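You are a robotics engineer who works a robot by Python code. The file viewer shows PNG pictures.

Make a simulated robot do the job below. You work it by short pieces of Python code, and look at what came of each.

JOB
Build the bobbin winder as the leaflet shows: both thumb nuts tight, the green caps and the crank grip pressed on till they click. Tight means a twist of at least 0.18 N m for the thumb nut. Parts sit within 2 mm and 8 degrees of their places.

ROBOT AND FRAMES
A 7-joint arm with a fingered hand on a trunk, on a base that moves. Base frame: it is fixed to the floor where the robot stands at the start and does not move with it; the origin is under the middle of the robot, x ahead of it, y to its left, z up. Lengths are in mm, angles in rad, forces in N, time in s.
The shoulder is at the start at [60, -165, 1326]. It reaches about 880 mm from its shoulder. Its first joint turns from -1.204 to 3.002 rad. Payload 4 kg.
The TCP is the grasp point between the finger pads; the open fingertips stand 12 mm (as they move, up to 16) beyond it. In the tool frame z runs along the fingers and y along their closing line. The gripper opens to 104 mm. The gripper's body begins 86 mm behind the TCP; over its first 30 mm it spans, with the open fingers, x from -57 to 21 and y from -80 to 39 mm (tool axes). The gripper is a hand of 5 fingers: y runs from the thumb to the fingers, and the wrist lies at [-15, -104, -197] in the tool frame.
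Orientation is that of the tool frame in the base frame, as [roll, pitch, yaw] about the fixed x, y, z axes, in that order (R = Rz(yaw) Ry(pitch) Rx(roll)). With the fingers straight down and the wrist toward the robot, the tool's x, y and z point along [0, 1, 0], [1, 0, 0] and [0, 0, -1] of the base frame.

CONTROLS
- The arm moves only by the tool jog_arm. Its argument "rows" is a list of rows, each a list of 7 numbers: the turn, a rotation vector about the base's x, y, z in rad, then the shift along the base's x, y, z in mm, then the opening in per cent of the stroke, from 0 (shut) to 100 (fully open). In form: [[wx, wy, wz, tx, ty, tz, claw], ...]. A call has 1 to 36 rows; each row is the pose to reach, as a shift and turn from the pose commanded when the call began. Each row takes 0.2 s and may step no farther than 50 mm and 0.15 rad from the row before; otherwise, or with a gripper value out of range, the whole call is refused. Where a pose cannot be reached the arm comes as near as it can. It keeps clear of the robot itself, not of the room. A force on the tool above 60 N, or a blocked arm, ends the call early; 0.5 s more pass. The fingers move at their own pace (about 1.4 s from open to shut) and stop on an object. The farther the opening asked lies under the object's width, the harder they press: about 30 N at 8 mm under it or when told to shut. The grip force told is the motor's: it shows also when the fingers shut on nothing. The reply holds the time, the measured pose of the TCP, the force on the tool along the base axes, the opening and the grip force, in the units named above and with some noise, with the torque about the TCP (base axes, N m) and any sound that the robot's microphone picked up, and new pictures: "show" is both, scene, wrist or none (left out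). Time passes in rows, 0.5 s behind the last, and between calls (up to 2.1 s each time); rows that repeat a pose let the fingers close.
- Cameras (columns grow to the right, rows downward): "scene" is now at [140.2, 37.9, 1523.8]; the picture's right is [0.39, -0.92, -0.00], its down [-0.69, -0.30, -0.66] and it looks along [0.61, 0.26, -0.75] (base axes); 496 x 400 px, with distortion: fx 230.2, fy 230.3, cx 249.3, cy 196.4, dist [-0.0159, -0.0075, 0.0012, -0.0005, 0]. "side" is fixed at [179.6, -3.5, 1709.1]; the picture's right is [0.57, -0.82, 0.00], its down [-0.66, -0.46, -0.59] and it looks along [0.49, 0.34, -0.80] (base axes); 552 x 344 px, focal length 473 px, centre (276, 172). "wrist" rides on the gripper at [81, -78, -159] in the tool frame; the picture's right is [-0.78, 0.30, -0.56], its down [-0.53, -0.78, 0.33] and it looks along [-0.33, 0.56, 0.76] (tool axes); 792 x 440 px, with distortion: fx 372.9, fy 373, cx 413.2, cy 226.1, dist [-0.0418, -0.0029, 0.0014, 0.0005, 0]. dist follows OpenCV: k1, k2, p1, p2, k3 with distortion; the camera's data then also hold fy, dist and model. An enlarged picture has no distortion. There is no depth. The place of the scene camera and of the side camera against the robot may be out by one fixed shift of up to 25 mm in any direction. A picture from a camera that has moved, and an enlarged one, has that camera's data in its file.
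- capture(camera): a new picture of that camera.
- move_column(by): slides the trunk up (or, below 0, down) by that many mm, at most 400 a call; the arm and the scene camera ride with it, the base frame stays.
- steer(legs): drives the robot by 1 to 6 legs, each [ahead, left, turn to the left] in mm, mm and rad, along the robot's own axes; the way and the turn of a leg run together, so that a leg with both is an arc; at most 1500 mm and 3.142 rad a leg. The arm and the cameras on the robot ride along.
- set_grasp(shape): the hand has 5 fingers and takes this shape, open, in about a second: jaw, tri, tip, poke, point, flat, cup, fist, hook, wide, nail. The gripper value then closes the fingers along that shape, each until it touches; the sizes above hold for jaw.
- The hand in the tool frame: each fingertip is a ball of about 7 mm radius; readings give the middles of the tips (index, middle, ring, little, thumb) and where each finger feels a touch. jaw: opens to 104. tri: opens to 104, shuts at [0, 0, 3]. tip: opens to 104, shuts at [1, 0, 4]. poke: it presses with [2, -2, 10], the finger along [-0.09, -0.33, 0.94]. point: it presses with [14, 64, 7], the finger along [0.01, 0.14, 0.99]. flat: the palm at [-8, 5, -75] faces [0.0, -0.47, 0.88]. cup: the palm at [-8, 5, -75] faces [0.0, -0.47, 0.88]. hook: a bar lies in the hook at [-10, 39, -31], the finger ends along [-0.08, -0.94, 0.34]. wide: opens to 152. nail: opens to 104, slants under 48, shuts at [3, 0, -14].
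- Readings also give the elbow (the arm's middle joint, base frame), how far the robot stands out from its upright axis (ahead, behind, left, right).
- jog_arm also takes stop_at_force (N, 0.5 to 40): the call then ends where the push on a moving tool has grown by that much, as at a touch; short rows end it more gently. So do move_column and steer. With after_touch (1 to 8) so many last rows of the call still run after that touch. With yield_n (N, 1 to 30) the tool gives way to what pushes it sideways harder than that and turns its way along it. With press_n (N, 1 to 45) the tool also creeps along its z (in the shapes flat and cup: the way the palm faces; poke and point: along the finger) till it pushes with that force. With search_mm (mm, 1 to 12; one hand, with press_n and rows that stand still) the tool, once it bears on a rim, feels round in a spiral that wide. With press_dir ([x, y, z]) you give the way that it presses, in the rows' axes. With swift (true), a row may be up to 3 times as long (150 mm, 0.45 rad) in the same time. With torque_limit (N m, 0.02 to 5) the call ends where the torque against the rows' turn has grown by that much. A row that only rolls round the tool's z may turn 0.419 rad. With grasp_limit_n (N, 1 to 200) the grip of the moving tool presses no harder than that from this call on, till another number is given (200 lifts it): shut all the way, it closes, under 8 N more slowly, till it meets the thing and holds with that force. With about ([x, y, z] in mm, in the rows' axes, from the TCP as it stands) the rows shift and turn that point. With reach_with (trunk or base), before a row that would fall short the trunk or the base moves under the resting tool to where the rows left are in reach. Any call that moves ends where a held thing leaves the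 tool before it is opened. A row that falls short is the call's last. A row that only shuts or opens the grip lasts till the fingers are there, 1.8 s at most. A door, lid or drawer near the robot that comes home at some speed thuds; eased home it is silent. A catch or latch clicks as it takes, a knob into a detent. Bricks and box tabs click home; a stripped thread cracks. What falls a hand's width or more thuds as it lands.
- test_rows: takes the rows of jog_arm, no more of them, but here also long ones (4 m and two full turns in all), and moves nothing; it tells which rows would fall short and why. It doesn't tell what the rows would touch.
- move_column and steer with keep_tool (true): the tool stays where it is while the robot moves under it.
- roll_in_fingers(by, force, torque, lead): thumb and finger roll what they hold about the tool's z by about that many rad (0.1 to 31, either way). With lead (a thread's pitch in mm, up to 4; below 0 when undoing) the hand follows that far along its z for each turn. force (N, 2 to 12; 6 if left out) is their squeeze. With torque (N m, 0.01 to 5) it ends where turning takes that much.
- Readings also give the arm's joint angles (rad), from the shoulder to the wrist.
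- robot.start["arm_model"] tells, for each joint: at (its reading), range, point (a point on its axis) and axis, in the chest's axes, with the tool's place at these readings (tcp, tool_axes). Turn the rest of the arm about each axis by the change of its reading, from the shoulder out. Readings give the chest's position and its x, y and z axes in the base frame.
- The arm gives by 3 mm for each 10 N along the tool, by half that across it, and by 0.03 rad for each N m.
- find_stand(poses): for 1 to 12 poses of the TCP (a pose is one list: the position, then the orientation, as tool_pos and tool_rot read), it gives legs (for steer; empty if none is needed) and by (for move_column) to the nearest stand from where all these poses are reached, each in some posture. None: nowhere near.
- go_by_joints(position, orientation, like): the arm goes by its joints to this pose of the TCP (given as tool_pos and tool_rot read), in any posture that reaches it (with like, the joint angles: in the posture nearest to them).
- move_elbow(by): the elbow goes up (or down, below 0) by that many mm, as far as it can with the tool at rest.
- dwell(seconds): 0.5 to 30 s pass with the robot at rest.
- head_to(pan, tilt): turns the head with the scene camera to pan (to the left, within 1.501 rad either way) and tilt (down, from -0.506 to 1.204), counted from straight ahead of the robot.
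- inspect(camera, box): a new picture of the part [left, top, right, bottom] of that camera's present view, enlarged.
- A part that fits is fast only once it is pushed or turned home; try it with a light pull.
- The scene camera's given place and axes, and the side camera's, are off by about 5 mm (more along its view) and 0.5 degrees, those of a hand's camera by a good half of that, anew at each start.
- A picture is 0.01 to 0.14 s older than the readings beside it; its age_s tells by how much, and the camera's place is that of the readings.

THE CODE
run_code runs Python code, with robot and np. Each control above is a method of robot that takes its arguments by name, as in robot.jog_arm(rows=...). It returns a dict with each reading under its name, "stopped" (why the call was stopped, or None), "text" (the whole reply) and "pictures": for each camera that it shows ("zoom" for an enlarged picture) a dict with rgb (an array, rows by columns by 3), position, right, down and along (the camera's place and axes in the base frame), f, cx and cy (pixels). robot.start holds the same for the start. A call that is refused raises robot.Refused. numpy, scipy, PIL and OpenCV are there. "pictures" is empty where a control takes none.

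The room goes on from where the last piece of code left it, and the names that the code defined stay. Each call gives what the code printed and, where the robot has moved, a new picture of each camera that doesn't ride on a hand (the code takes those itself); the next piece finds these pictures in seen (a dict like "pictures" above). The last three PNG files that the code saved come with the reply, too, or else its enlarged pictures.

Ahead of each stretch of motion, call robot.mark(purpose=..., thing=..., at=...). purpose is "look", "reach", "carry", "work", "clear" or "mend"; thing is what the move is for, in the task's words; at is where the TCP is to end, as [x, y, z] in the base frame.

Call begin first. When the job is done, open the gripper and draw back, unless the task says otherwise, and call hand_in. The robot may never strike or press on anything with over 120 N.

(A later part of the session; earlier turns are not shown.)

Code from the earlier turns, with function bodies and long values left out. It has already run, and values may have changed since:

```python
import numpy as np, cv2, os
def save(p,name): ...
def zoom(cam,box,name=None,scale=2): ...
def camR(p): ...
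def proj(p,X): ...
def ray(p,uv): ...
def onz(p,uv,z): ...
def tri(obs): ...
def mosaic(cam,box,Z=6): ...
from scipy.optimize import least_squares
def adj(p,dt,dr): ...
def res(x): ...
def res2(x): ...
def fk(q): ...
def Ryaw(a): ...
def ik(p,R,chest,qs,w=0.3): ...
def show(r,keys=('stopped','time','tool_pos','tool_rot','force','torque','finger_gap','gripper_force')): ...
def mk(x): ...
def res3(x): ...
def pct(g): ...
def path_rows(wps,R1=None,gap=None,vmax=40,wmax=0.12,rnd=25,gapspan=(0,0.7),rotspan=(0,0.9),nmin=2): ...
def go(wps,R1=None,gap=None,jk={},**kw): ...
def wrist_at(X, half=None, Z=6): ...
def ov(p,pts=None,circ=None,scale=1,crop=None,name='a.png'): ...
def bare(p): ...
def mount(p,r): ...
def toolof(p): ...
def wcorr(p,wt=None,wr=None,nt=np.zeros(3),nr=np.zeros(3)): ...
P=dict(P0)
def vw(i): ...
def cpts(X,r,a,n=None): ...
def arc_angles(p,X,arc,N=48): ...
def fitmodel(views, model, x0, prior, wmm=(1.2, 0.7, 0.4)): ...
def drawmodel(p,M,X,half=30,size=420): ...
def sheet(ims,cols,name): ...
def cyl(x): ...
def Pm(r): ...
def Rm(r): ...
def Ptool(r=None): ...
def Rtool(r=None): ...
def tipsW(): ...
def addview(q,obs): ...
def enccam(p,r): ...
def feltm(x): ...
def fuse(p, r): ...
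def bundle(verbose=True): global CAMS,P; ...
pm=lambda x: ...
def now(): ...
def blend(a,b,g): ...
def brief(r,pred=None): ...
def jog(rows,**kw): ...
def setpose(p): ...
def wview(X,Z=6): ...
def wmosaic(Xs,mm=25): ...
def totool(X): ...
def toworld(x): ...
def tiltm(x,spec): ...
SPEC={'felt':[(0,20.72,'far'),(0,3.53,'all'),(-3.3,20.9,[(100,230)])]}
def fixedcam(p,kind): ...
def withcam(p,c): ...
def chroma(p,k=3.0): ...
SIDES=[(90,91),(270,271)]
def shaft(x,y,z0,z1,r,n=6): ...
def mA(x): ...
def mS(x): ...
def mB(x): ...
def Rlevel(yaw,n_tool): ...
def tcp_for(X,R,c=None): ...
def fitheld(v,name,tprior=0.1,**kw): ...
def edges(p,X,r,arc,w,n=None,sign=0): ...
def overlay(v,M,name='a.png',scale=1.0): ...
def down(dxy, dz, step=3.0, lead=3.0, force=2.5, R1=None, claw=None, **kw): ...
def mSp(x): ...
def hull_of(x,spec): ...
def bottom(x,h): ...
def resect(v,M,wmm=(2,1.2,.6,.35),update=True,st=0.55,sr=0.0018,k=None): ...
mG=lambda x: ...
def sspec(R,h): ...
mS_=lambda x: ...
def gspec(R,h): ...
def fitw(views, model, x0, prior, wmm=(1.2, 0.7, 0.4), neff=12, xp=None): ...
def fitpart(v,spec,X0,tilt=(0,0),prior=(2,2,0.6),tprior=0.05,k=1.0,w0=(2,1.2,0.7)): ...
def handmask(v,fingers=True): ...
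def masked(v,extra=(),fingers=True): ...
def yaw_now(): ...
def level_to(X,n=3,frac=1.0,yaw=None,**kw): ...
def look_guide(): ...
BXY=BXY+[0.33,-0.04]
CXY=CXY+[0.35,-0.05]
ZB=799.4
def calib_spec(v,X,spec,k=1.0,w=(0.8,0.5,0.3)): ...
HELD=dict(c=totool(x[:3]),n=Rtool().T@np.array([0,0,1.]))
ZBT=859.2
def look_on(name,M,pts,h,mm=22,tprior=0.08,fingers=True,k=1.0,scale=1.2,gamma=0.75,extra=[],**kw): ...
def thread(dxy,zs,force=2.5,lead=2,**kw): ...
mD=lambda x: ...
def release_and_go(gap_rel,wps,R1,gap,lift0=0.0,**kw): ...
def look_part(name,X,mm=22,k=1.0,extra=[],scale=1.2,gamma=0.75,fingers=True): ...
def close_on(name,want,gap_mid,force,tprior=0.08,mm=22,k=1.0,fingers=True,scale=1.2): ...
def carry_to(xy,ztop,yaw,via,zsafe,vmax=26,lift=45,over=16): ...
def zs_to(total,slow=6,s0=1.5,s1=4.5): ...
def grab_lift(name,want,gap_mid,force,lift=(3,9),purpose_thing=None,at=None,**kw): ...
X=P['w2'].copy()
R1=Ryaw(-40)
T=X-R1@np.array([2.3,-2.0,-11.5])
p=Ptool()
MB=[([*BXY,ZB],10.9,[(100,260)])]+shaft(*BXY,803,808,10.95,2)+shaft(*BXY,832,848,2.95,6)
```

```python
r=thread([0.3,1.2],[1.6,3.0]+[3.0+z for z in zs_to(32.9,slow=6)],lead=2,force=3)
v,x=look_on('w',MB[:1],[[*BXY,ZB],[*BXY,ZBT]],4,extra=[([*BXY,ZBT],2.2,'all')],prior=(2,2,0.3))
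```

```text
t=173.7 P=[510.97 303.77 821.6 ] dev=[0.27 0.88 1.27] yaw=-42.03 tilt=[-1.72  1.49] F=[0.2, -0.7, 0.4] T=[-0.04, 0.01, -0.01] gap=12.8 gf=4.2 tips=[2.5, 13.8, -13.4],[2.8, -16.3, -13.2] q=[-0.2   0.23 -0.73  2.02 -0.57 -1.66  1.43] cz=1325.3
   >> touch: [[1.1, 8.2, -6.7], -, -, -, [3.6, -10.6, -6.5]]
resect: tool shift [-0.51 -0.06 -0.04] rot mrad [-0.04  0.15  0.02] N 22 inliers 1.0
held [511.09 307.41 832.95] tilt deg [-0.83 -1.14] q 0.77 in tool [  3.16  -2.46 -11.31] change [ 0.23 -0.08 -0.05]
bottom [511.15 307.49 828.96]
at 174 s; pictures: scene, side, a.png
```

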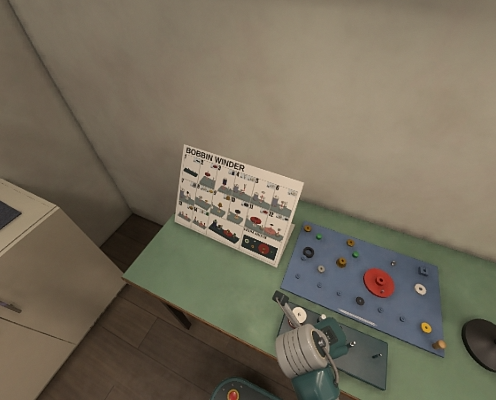

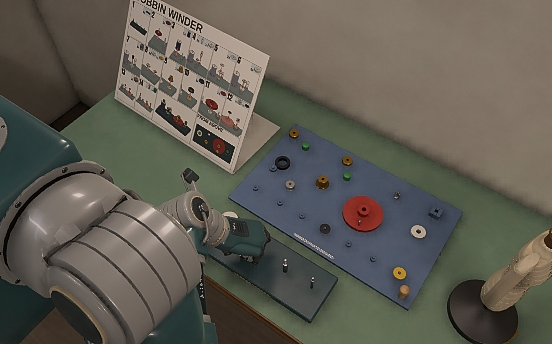

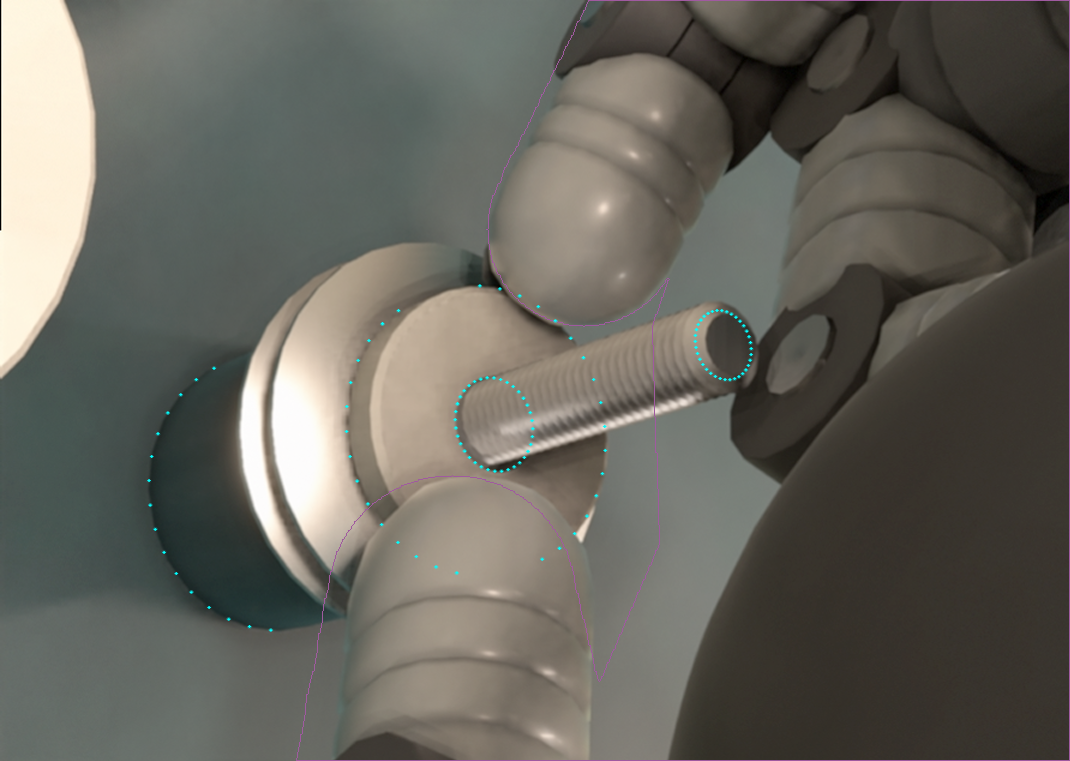

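```python
mS_=lambda x:tiltm([*x[:3],0,0],[(-.6,x[3],'far'),(-x[4]+.6,x[3],'near')]+[(-z,x[3],SIDES) for z in (3,6,9,12)])
xsp,q=fitmodel([vw(0),vw(2),vw(3),vw(10)],mS_,[832.8,111.7,806,6.5,15.6],[1,1,1,.5,1],wmm=(1,.7,.4)); print(xsp,q)
SPEC['spring']=[(-.6,6.5,'far'),(-15.2,6.5,'near'),(-.6,5.25,[(-60,60)])]
robot.mark(purpose='clear',thing='second small white washer',at=[511,304,880])
r=jog([[0,0,0,0,0,0,pct(25)]])
X=np.array([*xsp[:2],806.2]); R1=Ryaw(-35); T=X-R1@np.array([2.8,-2.0,-18])
robot.mark(purpose='reach',thing='spring',at=T.round().tolist())
p=Ptool()
rows=path_rows([p+[0,0,72],T+[-40,25,80],T+[0,0,28],T],R1,gap=24,vmax=36,rnd=18,gapspan=(0.25,0.6),rotspan=(0.2,0.8)); print(len(rows),robot.test_rows(rows=rows)['text'][:60])
r=jog(rows)
v,x=look_part('spring',X,scale=1.5)
```

```text
[832.95 111.58 804.72   6.63  14.11] 0.8431372549019608
t=175.6 P=[511.05 304.5  820.73] dev=[ 1.19  1.59 -1.67] yaw=-42.12 tilt=[-1.68  1.48] F=[-0.3, 1.0, -0.4] T=[0.0, -0.01, -0.03] gap=25.4 gf=0.2 tips=[2.5, 19.3, -14.2],[2.4, -20.8, -14.5] q=[-0.2   0.23 -0.73  2.02 -0.57 -1.65  1.43] cz=1325.3
   >> mean force: [0.0, 0.03, 0.16]
20 every row is in reach
fingertips at the last pose, as now be
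t=180.3 P=[833.11 107.75 788.2 ] dev=[ 0.26 -0.78  0.01] yaw=-35.01 tilt=[-0.1   0.04] F=[0.7, 0.2, 0.3] T=[0.03, -0.01, -0.01] gap=25.3 gf=0.1 tips=[2.5, 19.3, -14.2],[2.4, -19.5, -14.7] q=[ 0.51  0.29 -0.38  1.01 -0.09 -1.    0.96] cz=1325.6
part [833.45 111.68 806.06] 0.68 in tool [  3.4   -2.01 -17.85] tips mid [  2.45  -0.1  -14.45]
at 180 s; pictures: scene, side, a.png
```

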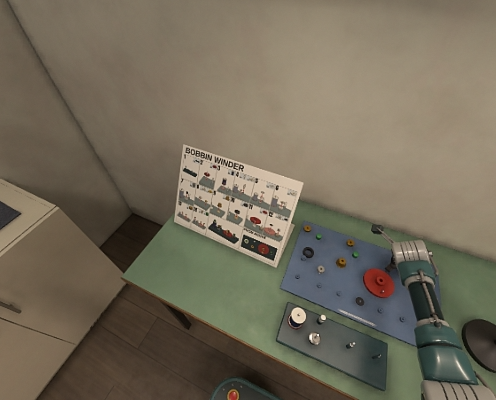

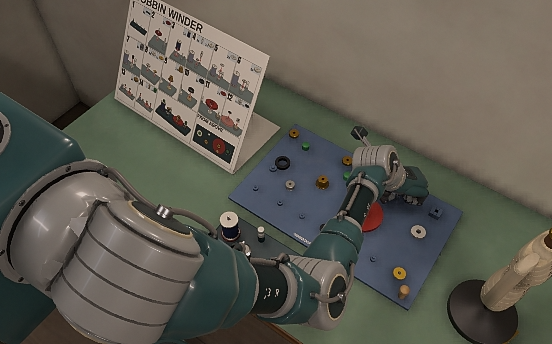

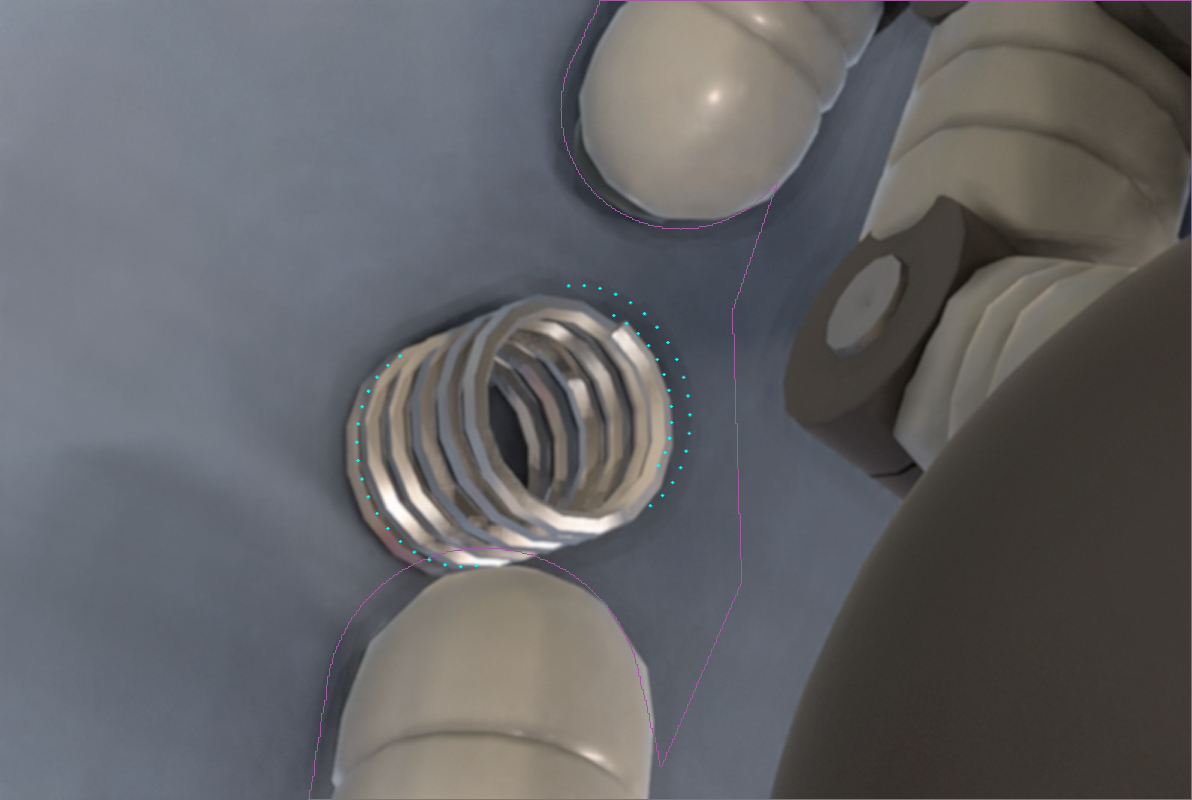

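```python
SPEC['spring']=[(-.9,6.5,'far'),(-15.2,6.5,'near')]+[(-z,6.5,SIDES) for z in (4,6.5,9,11.5)]
X1=toworld([4.0,-2.7,-17.85])
v,x=look_part('spring',X1,scale=1.5)
```

```text
part [833.17 111.85 804.96] 0.77 in tool [  3.38  -2.33 -16.76] tips mid [  2.45  -0.1  -14.45]
at 180 s; pictures: a.png
```

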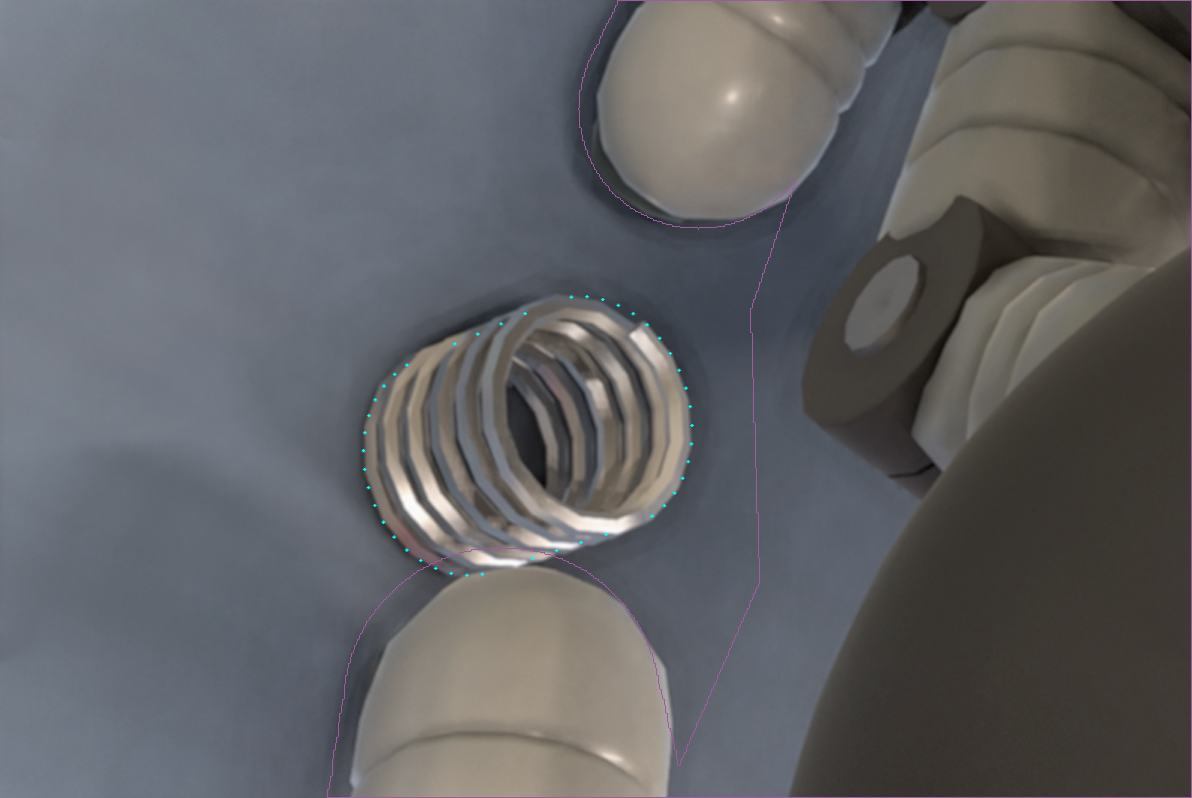

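```python
v,x=grab_lift('spring',[2.8,-2.1,-18.0],21,4,purpose_thing='spring onto the tension stud',at=[511,304,829],scale=1.5)
```

```text
t=182.0 P=[832.83 108.16 787.04] dev=[-0.84 -0.42  0.15] yaw=-35.03 tilt=[-0.16  0.05] F=[-0.4, 0.9, 0.3] T=[-0.02, 0.04, 0.01] gap=8.3 gf=3.9 tips=[3.7, 9.8, -12.8],[3.1, -13.5, -15.0] q=[ 0.51  0.29 -0.38  1.01 -0.09 -1.    0.96] cz=1325.6
   >> touch: [[3.2, 5.4, -12.5], -, -, -, [3.8, -8.0, -15.3]]
held [833.7  112.11 804.85] tilt deg [-1.08  0.03] q 0.93 in tool [  3.72  -1.61 -17.81] change [0.51 0.28 0.12]
t=182.8 P=[833.32 108.03 796.04] dev=[ 0.97 -0.26 -0.  ] yaw=-35.00 tilt=[-0.16  0.09] F=[0.7, -0.6, -0.7] T=[0.01, -0.01, -0.01] gap=7.7 gf=4.0 tips=[2.8, 10.4, -12.7],[3.1, -13.5, -15.0] q=[ 0.51  0.3  -0.38  1.04 -0.08 -1.03  0.95] cz=1325.6
   >> touch: [[3.1, 4.9, -12.2], -, -, -, [3.7, -7.7, -15.1]]
held [833.9  112.24 813.83] tilt deg [-1.52  0.91] q 0.93 in tool [  3.78  -1.99 -17.79] change [ 0.06 -0.38  0.02]
bottom [834.01 112.17 809.83]
at 183 s; pictures: scene, side, a.png
```

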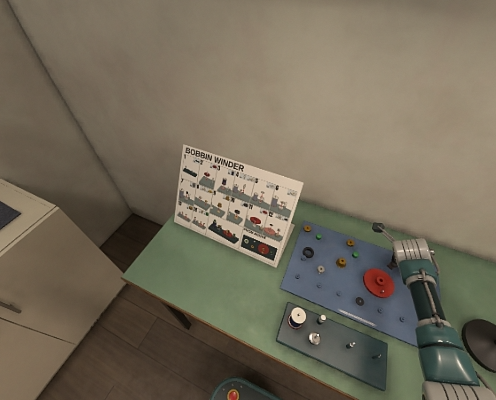

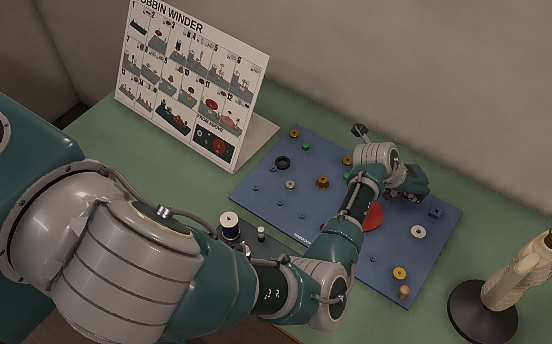

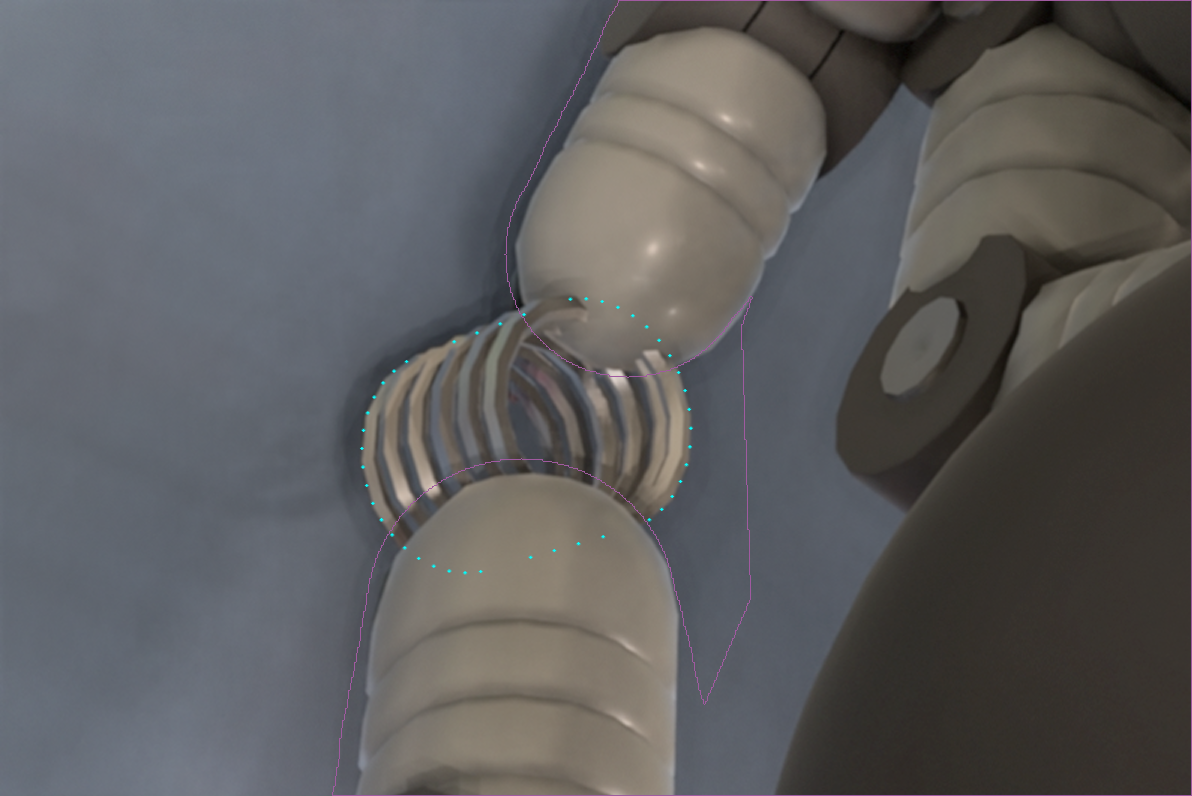

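```python
r=carry_to(BXY,ZBT+15.5+5,-42,(640,230),882,vmax=28,lift=50)
MB=[([*BXY,ZB],10.9,[(100,260)])]+shaft(*BXY,803,808,10.95,2)+shaft(*BXY,836,850,2.95,6)
v,x=look_on('spring',MB,[[*BXY,ZB]],15.5,extra=[([*BXY,ZBT],2.2,'all'),([*BXY,831.2],9.9,'all')],prior=(2,2,0.3),scale=1.4)
```

```text
t=188.5 P=[510.26 303.99 861.74] dev=[ 0.73  1.59 -0.25] yaw=-41.86 tilt=[-1.62  1.17] F=[0.9, 1.1, 0.0] T=[0.0, -0.05, -0.04] gap=7.5 gf=4.1 tips=[4.1, 9.7, -13.3],[1.6, -13.9, -15.5] q=[-0.18  0.22 -0.73  2.13 -0.58 -1.76  1.35] cz=1326.8
   >> touch: [[3.2, 5.1, -12.6], -, -, -, [3.8, -7.5, -13.9]]
resect: tool shift [-0.61 -0.59  0.23] rot mrad [-0.39  0.62  0.01] N 36 inliers 0.83
held [511.03 308.87 879.71] tilt deg [ 2.24 15.86] q 0.61 in tool [  4.92  -3.24 -17.66] change [ 1.13 -1.25  0.13]
bottom [510.44 304.74 864.78]
at 189 s; pictures: scene, side, a.png
```

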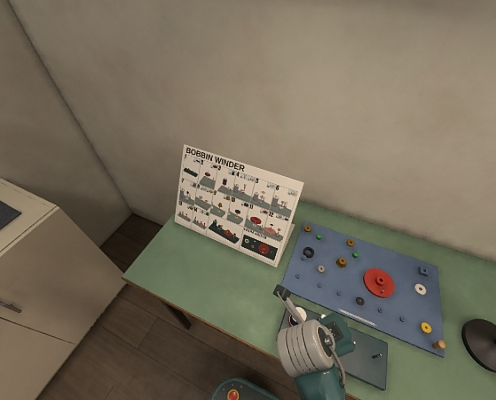

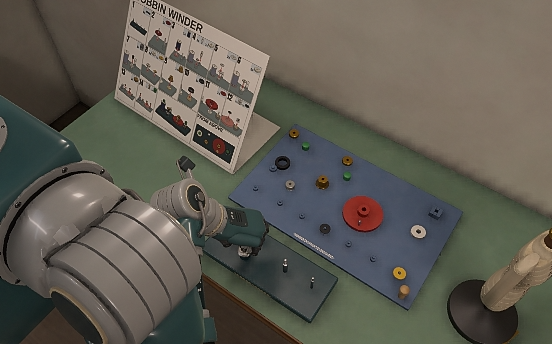

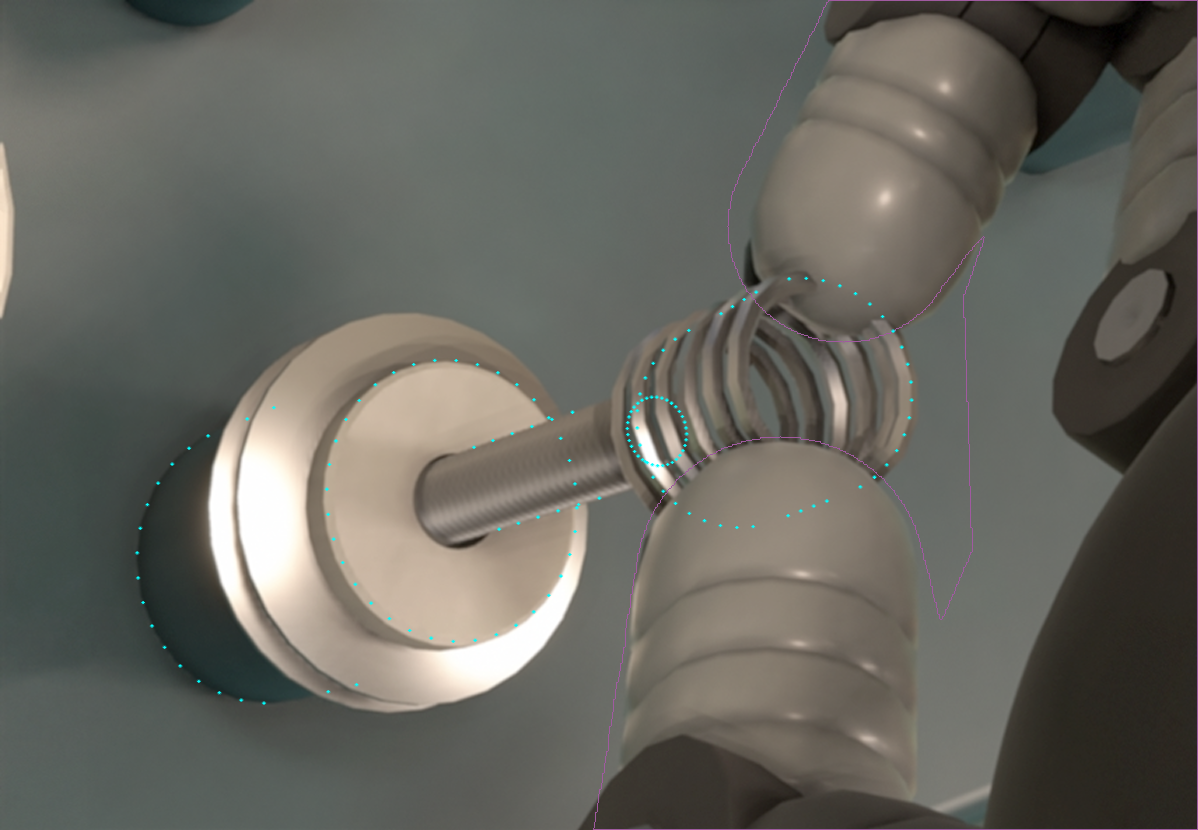

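```python
HELD.update(c=np.array([3.78,-1.99,-17.79]),n=Ryaw(-35).T@np.array([-0.0265,0.0159,1.]))
x0=np.r_[toworld(HELD['c']),(Rtool()@HELD['n'])[:2]]
sp=[(-.9,6.5,[(-70,20)]),(-15.2,6.5,[(100,200)])]+[(-z,6.5,[(90,91)]) for z in (4,6.5,9,11.5)]
print(x0)
im0=drawmodel(v,tiltm(x0,SPEC['spring']),x0[:3]-[0,0,8],16,700)
# outline points read off the picture (at 1.4 times)
pts=np.array([(612,415),(625,365),(628,480),(690,322),(745,292),(912,395),(903,345),(897,450)])/1.4
def f(x):
    M=tiltm(x,[(-.9,6.5,'all'),(-15.2,6.5,'all')]); a=np.linspace(0,2*np.pi,90)
    U=np.vstack([proj(v,cpts(c[0],c[1],a,c[3])) for c in M]); hull=cv2.convexHull(U.astype(np.float32))
    return np.r_[[cv2.pointPolygonTest(hull,(float(u[0]),float(u[1])),True)/1.5 for u in pts],(x-x0)/[1,1,.3,.04,.04]]
x=least_squares(f,x0,diff_step=None,x_scale=[1,1,1,.05,.05],jac=lambda x:np.array([(f(x+e)-f(x-e))/(2*e.sum()) for e in np.diag([.05,.05,.05,.003,.003])]).T).x
print(x,np.degrees(x[3:]),f(x).round(1),'bottom',bottom(x,15.5))
n=np.r_[x[3:],1]; HELD.update(c=totool(x[:3]),n=Rtool().T@n/np.linalg.norm(n))
sheet([im0,drawmodel(v,tiltm(x,SPEC['spring']),x0[:3]-[0,0,8],16,700)],2,'a.png')
```

```text
[511.21 307.18 879.8    0.    -0.  ]
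[511.3  307.62 879.7    0.05   0.04] [2.82 2.46] [ 0.4 -0.5  0.4  0.9 -0.1  0.4 -0.   0.5  0.1  0.4 -0.3  1.1  1.1] bottom [510.54 306.95 864.24]
at 189 s; pictures: a.png
```

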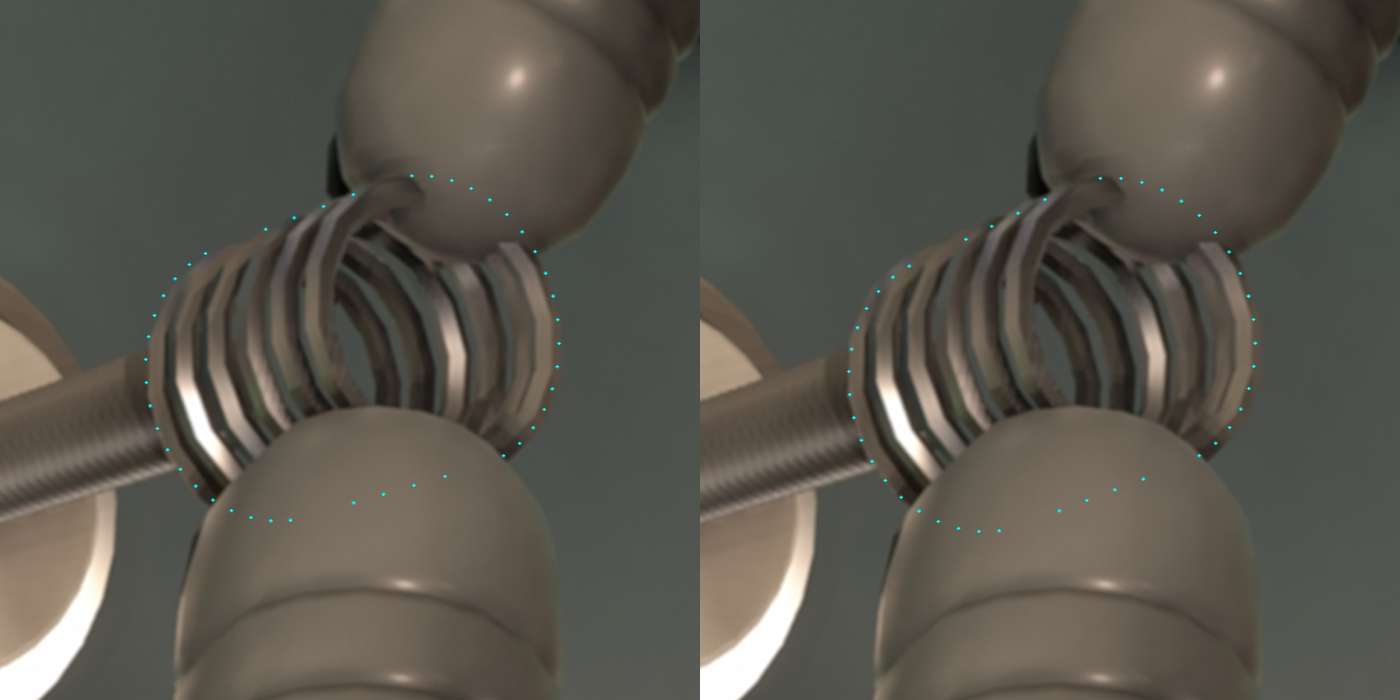

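```python
r=thread([0.5,-0.1],[1.8,3.4]+[3.4+z for z in zs_to(28.6,slow=4,s0=2)],lead=2,force=3)
v=wmosaic([toworld(HELD['c']),[*BXY,ZB],[*BXY,ZBT]],22); v=resect(masked(v),MB[:1])
x=np.r_[toworld(HELD['c']),0,0]; print('bottom',bottom(x,15.5))
overlay(v,MB[:1]+tiltm(x,SPEC['spring'])+[([*BXY,ZBT],2.2,'all'),([*BXY,831.2],9.9,'near')],scale=1.3);
```

```text
t=191.1 P=[510.37 303.18 830.1 ] dev=[ 0.44 -0.24  0.25] yaw=-41.83 tilt=[-1.69  1.12] F=[-0.8, -1.2, 0.2] T=[0.01, 0.03, 0.01] gap=7.5 gf=3.9 tips=[4.1, 9.7, -13.3],[2.6, -14.1, -14.8] q=[-0.2   0.23 -0.72  2.05 -0.58 -1.67  1.4 ] cz=1326.8
   >> touch: [[3.0, 4.5, -12.6], -, -, -, [3.2, -8.9, -14.6]]
resect: tool shift [-0.27 -0.33  0.06] rot mrad [-0.13  0.12  0.01] N 22 inliers 1.0
bottom [511.75 307.08 832.38]
at 191 s; pictures: scene, side, a.png
```

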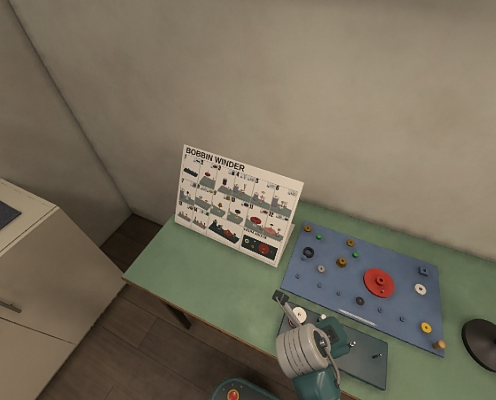

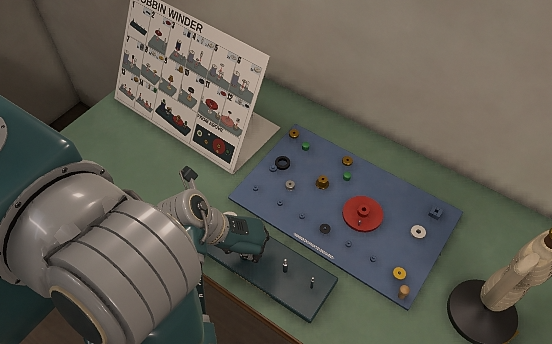

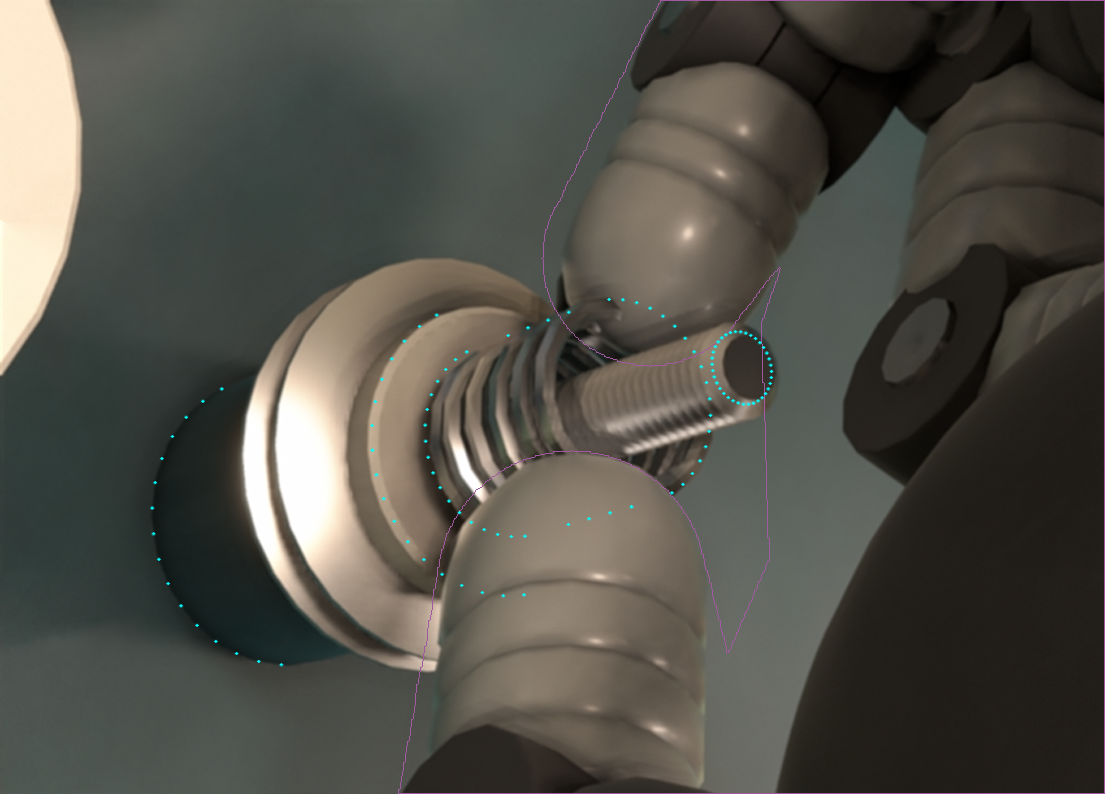

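```python
robot.mark(purpose='clear',thing='spring',at=[510,303,880])
r=jog([[0,0,0,0,0,-0.9,0],[0,0,0,0,0,-0.9,pct(22)]])
X=P['big'].copy(); print(X); R1=Ryaw(-25); T=X-R1@np.array([2.0,-1.8,-11.5])
SPEC['big']=[(0,5.3,'all'),(-0.4,15.9,[(-85,85)]),(-6.6,15.9,[(105,255)])]
robot.mark(purpose='reach',thing='large white washer',at=T.round().tolist())
p=Ptool()
rows=path_rows([p+[0,0,62],T+[-30,30,80],T+[0,0,28],T],R1,gap=41,vmax=36,rnd=18,gapspan=(0.2,0.6),rotspan=(0.2,0.8)); print(len(rows),robot.test_rows(rows=rows)['text'][:60])
r=jog(rows)
v,x=look_part('big',X,mm=26)
```

```text
t=192.8 P=[510.31 303.28 829.02] dev=[ 0.42  0.86 -0.47] yaw=-41.79 tilt=[-1.7   1.12] F=[0.3, -0.9, 0.0] T=[0.01, 0.0, 0.02] gap=22.1 gf=0.1 tips=[2.2, 17.6, -13.8],[2.9, -19.6, -14.1] q=[-0.2   0.23 -0.72  2.04 -0.58 -1.67  1.4 ] cz=1326.8
[774.44  31.44 797.45]
20 every row is in reach
fingertips at the last pose, as now be
t=198.0 P=[774.86  28.76 786.05] dev=[-0.73 -0.22  0.2 ] yaw=-25.19 tilt=[-0.02  0.11] F=[-0.8, 0.5, -0.3] T=[0.0, -0.03, 0.01] gap=42.2 gf=0.0 tips=[1.2, 27.4, -14.0],[1.0, -29.5, -14.7] q=[ 0.31  0.52 -0.33  1.23  0.18 -0.89  0.72] cz=1327.0
part [774.77  32.33 797.85] 0.99 in tool [  3.21  -1.61 -11.8 ] tips mid [  1.1   -1.05 -14.35]
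at 198 s; pictures: scene, side, a.png
```

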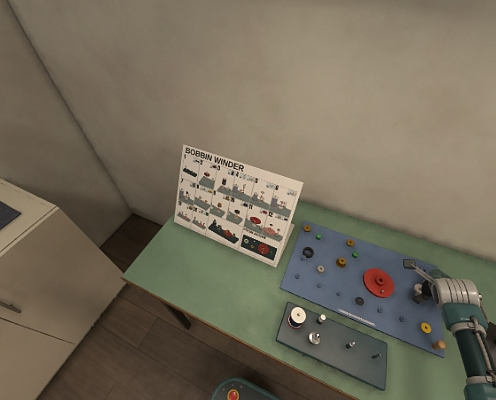

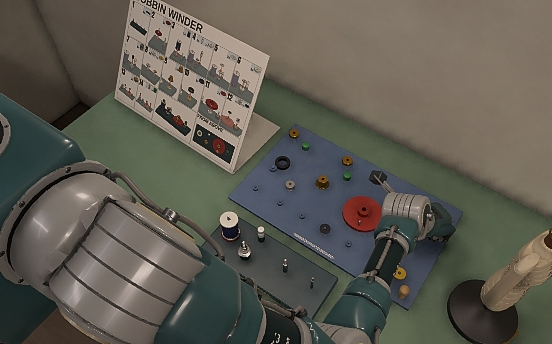

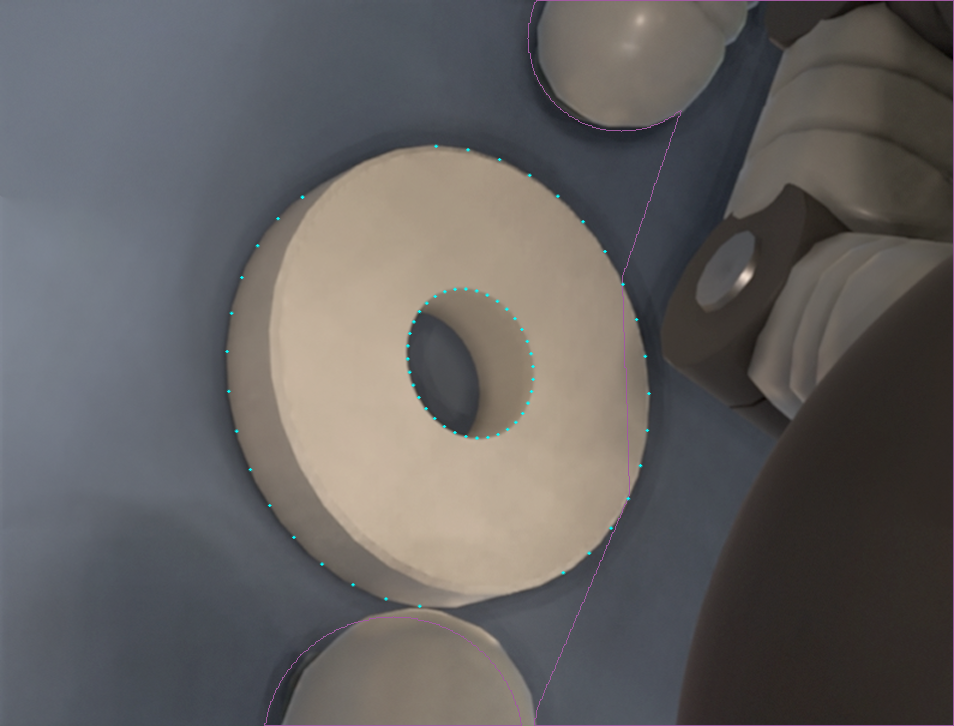

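```python
v,x=grab_lift('big',[1.9,-1.8,-12.3],38,4,purpose_thing='large white washer onto the wheel axle',at=[531,219,795],mm=26)
```

```text
t=199.7 P=[775.46  29.87 785.64] dev=[-0.24  0.02  0.17] yaw=-25.32 tilt=[-0.01  0.21] F=[-0.9, -0.9, 1.7] T=[0.04, 0.01, 0.05] gap=24.2 gf=3.7 tips=[3.1, 19.2, -12.9],[1.5, -20.9, -15.2] q=[ 0.32  0.52 -0.33  1.22  0.18 -0.89  0.72] cz=1327.0
   >> touch: [[1.6, 13.5, -8.4], -, -, -, [-0.1, -16.6, -8.1]]
held [775.13  32.74 797.95] tilt deg [-0.12  0.1 ] q 0.99 in tool [  2.49  -1.55 -12.3 ] change [ 0.53  0.15 -0.09]
t=200.5 P=[775.91  29.52 794.21] dev=[ 0.9  -0.71 -0.84] yaw=-25.37 tilt=[-0.01  0.22] F=[-0.7, -0.3, 1.2] T=[-0.02, 0.03, 0.02] gap=23.6 gf=4.0 tips=[3.1, 19.2, -12.9],[3.8, -20.9, -14.8] q=[ 0.31  0.53 -0.32  1.25  0.18 -0.92  0.72] cz=1327.0
   >> touch: [[-1.6, 14.1, -8.6], -, -, -, [-1.1, -15.5, -6.9]]
held [775.81  32.93 805.97] tilt deg [2.48 4.09] q 0.97 in tool [  3.08  -1.58 -11.74] change [ 0.59 -0.03  0.56]
bottom [775.64  32.65 801.98]
at 201 s; pictures: scene, side, a.png
```

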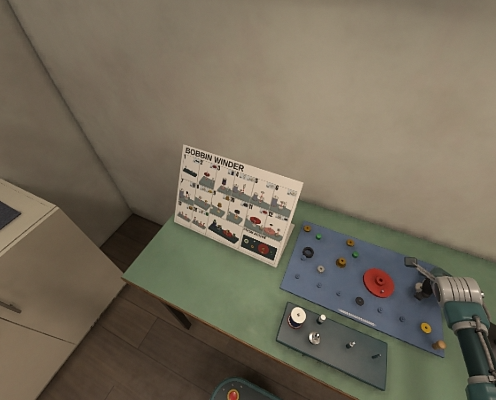

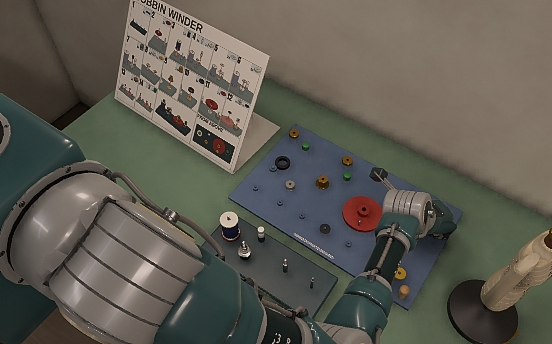

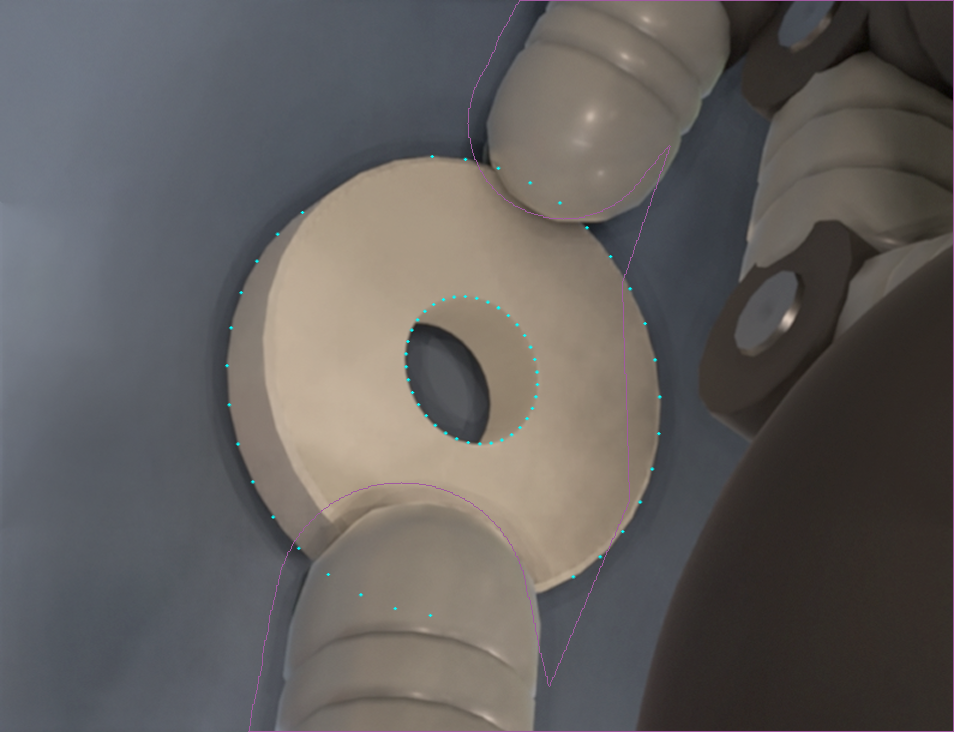

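```python
ZCT=847.6; ZCS=833.2
r=carry_to(CXY,ZCT+7+5,30,(620,160),872,vmax=26,lift=45)
MC=[([*CXY,ZB],4.95,[(100,260)])]+shaft(*CXY,ZB+4,826,4.95,7)
v,x=look_on('big',MC,[[*CXY,ZB]],7,extra=[([*CXY,ZCT],2.2,'all')],prior=(2,2,0.4),mm=26,tprior=0.12)
```

```text
t=205.5 P=[533.54 218.31 847.54] dev=[-0.73  0.63 -0.22] yaw=29.96 tilt=[-2.08  4.5 ] F=[0.2, -1.2, -0.7] T=[0.0, 0.01, 0.02] gap=23.7 gf=4.1 tips=[3.1, 19.2, -12.9],[2.2, -20.2, -14.9] q=[-0.24  0.92 -0.48  2.12  0.53 -0.74  0.28] cz=1327.8
   >> touch: [[-2.2, 13.8, -8.0], -, -, -, [-1.6, -14.7, -7.3]]
resect: tool shift [-0.42  0.2  -0.24] rot mrad [-0.12  0.24 -0.  ] N 31 inliers 0.97
held [530.88 219.04 859.01] tilt deg [-2.24  4.95] q 0.99 in tool [  2.59  -1.59 -11.54] change [-0.49 -0.02  0.2 ]
bottom [531.15 218.44 852.04]
at 206 s; pictures: scene, side, a.png
```

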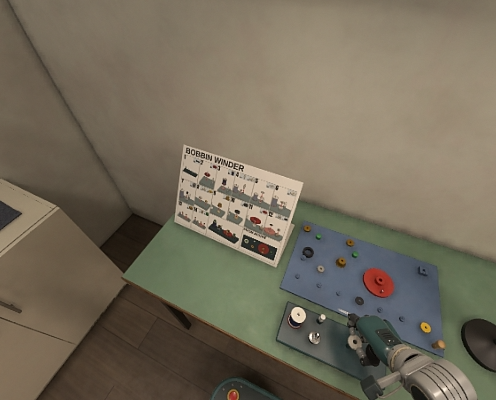

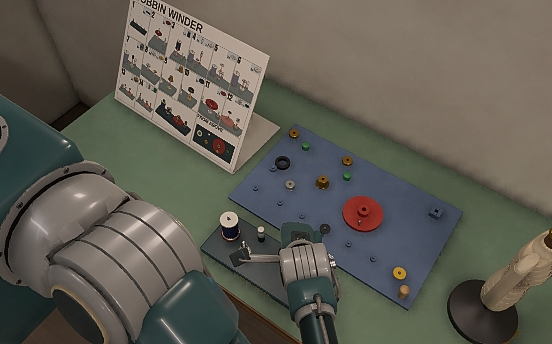

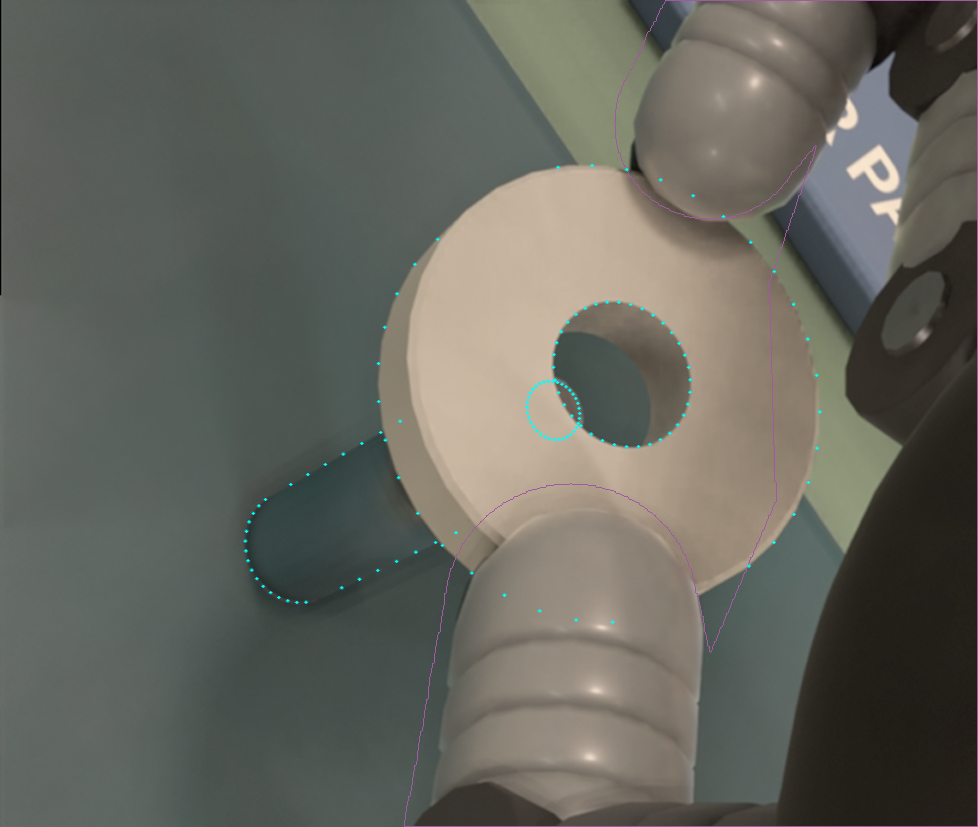

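```python
r=level_to([*CXY,ZCS+7+2.2],n=5,stop_at_force=3)
v,x=look_on('big',MC[:1]+shaft(*CXY,ZB+3,812,4.95,4),[[*CXY,ZB]],7,extra=[([*CXY,ZCT],2.2,'all')],prior=(2,2,0.3),mm=26,tprior=0.08)
```

```text
t=207.0 P=[533.45 219.71 830.86] dev=[0.42 0.56 0.5 ] yaw=29.93 tilt=[-4.33  9.41] F=[-0.8, 1.3, -0.1] T=[0.01, 0.0, 0.02] gap=23.7 gf=4.0 tips=[3.1, 19.2, -12.9],[2.2, -20.2, -14.9] q=[-0.2   0.94 -0.53  2.03  0.69 -0.63  0.21] cz=1327.8
   >> touch: [[-1.6, 13.6, -8.0], -, -, -, [-2.3, -14.9, -7.1]]
resect: tool shift [-0.43  0.34 -0.24] rot mrad [ 0.13  0.11 -0.01] N 22 inliers 0.91
held [531.26 219.57 842.33] tilt deg [-0.44  0.32] q 0.91 in tool [  2.57  -1.57 -11.46] change [-0.02  0.02  0.08]
bottom [531.32 219.53 835.33]
at 207 s; pictures: scene, side, a.png
```

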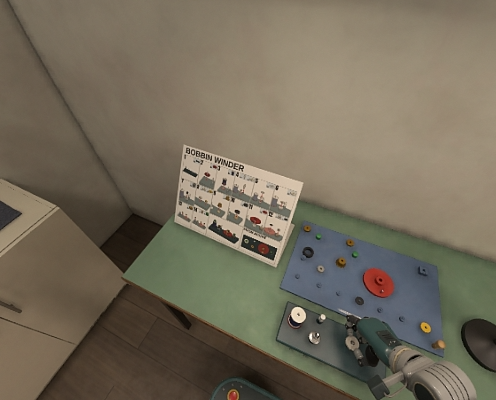

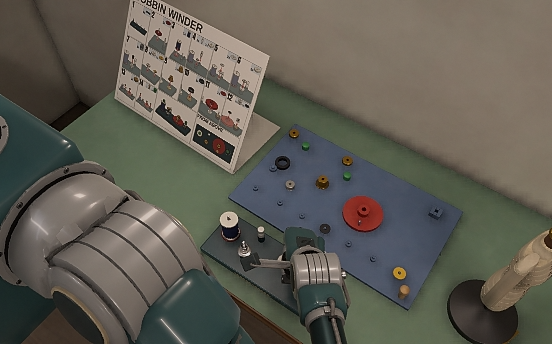

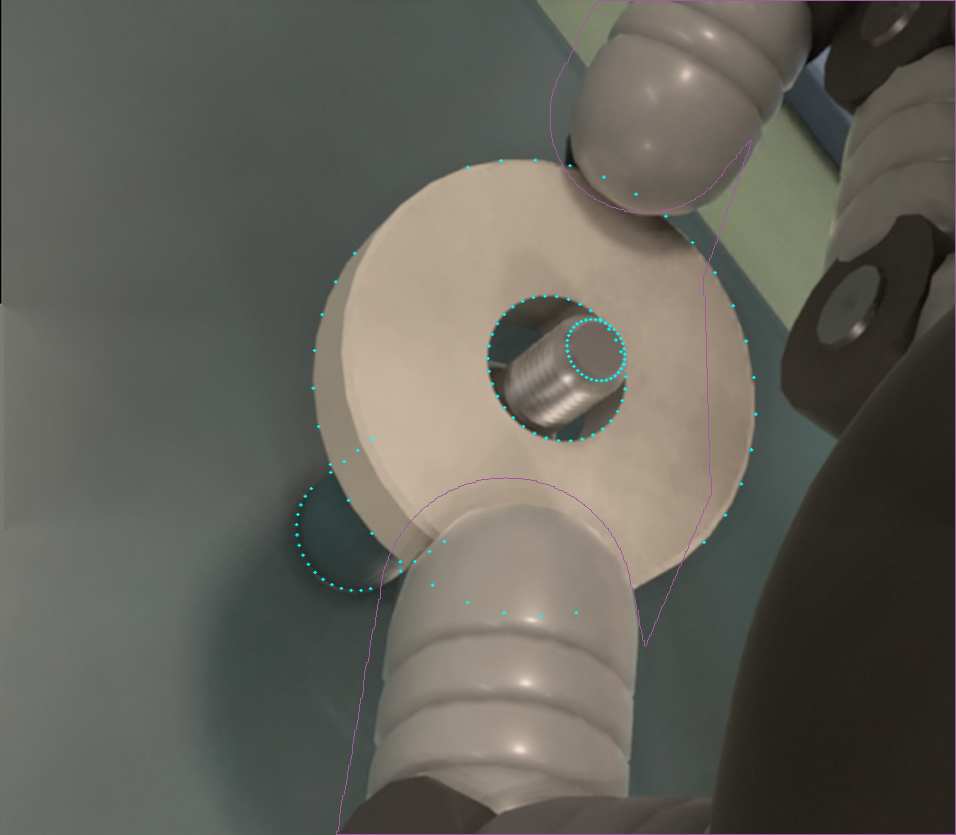

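```python
r=thread([0.1,-0.55],[0.7]+[0.7+z for z in zs_to(34.7,slow=4.5)],lead=1,force=3)
v,x=look_on('big',[],[[*CXY,ZB],[*CXY,ZCT]],7,extra=[([*CXY,ZCT],2.2,'all'),([*CXY,ZCS],5,'all')],prior=(2,2,0.3),mm=26,tprior=0.08)
```

```text
t=208.7 P=[534.53 219.07 826.4 ] dev=[ 1.41 -0.43 31.18] yaw=29.97 tilt=[-4.33  9.46] F=[-1.1, -0.2, -0.4] T=[0.02, 0.0, 0.01] gap=23.6 gf=4.3 tips=[1.6, 19.4, -13.7],[3.2, -20.9, -15.0] q=[-0.2   0.93 -0.53  2.01  0.7  -0.62  0.2 ] cz=1327.8
   >> touch: [[-1.3, 14.6, -7.5], -, -, -, [0.5, -15.7, -7.4]]
   >> stopped in row 6: the force on the tool changed by as much as was asked; the commanded pose now lies on the row's line, as far along as the tool got
held [534.11 219.47 838.19] tilt deg [5.64 2.35] q 0.86 in tool [  2.68   0.04 -11.5 ] change [ 0.12  1.61 -0.04]
bottom [533.43 219.18 831.23]
at 209 s; pictures: scene, side, a.png
```

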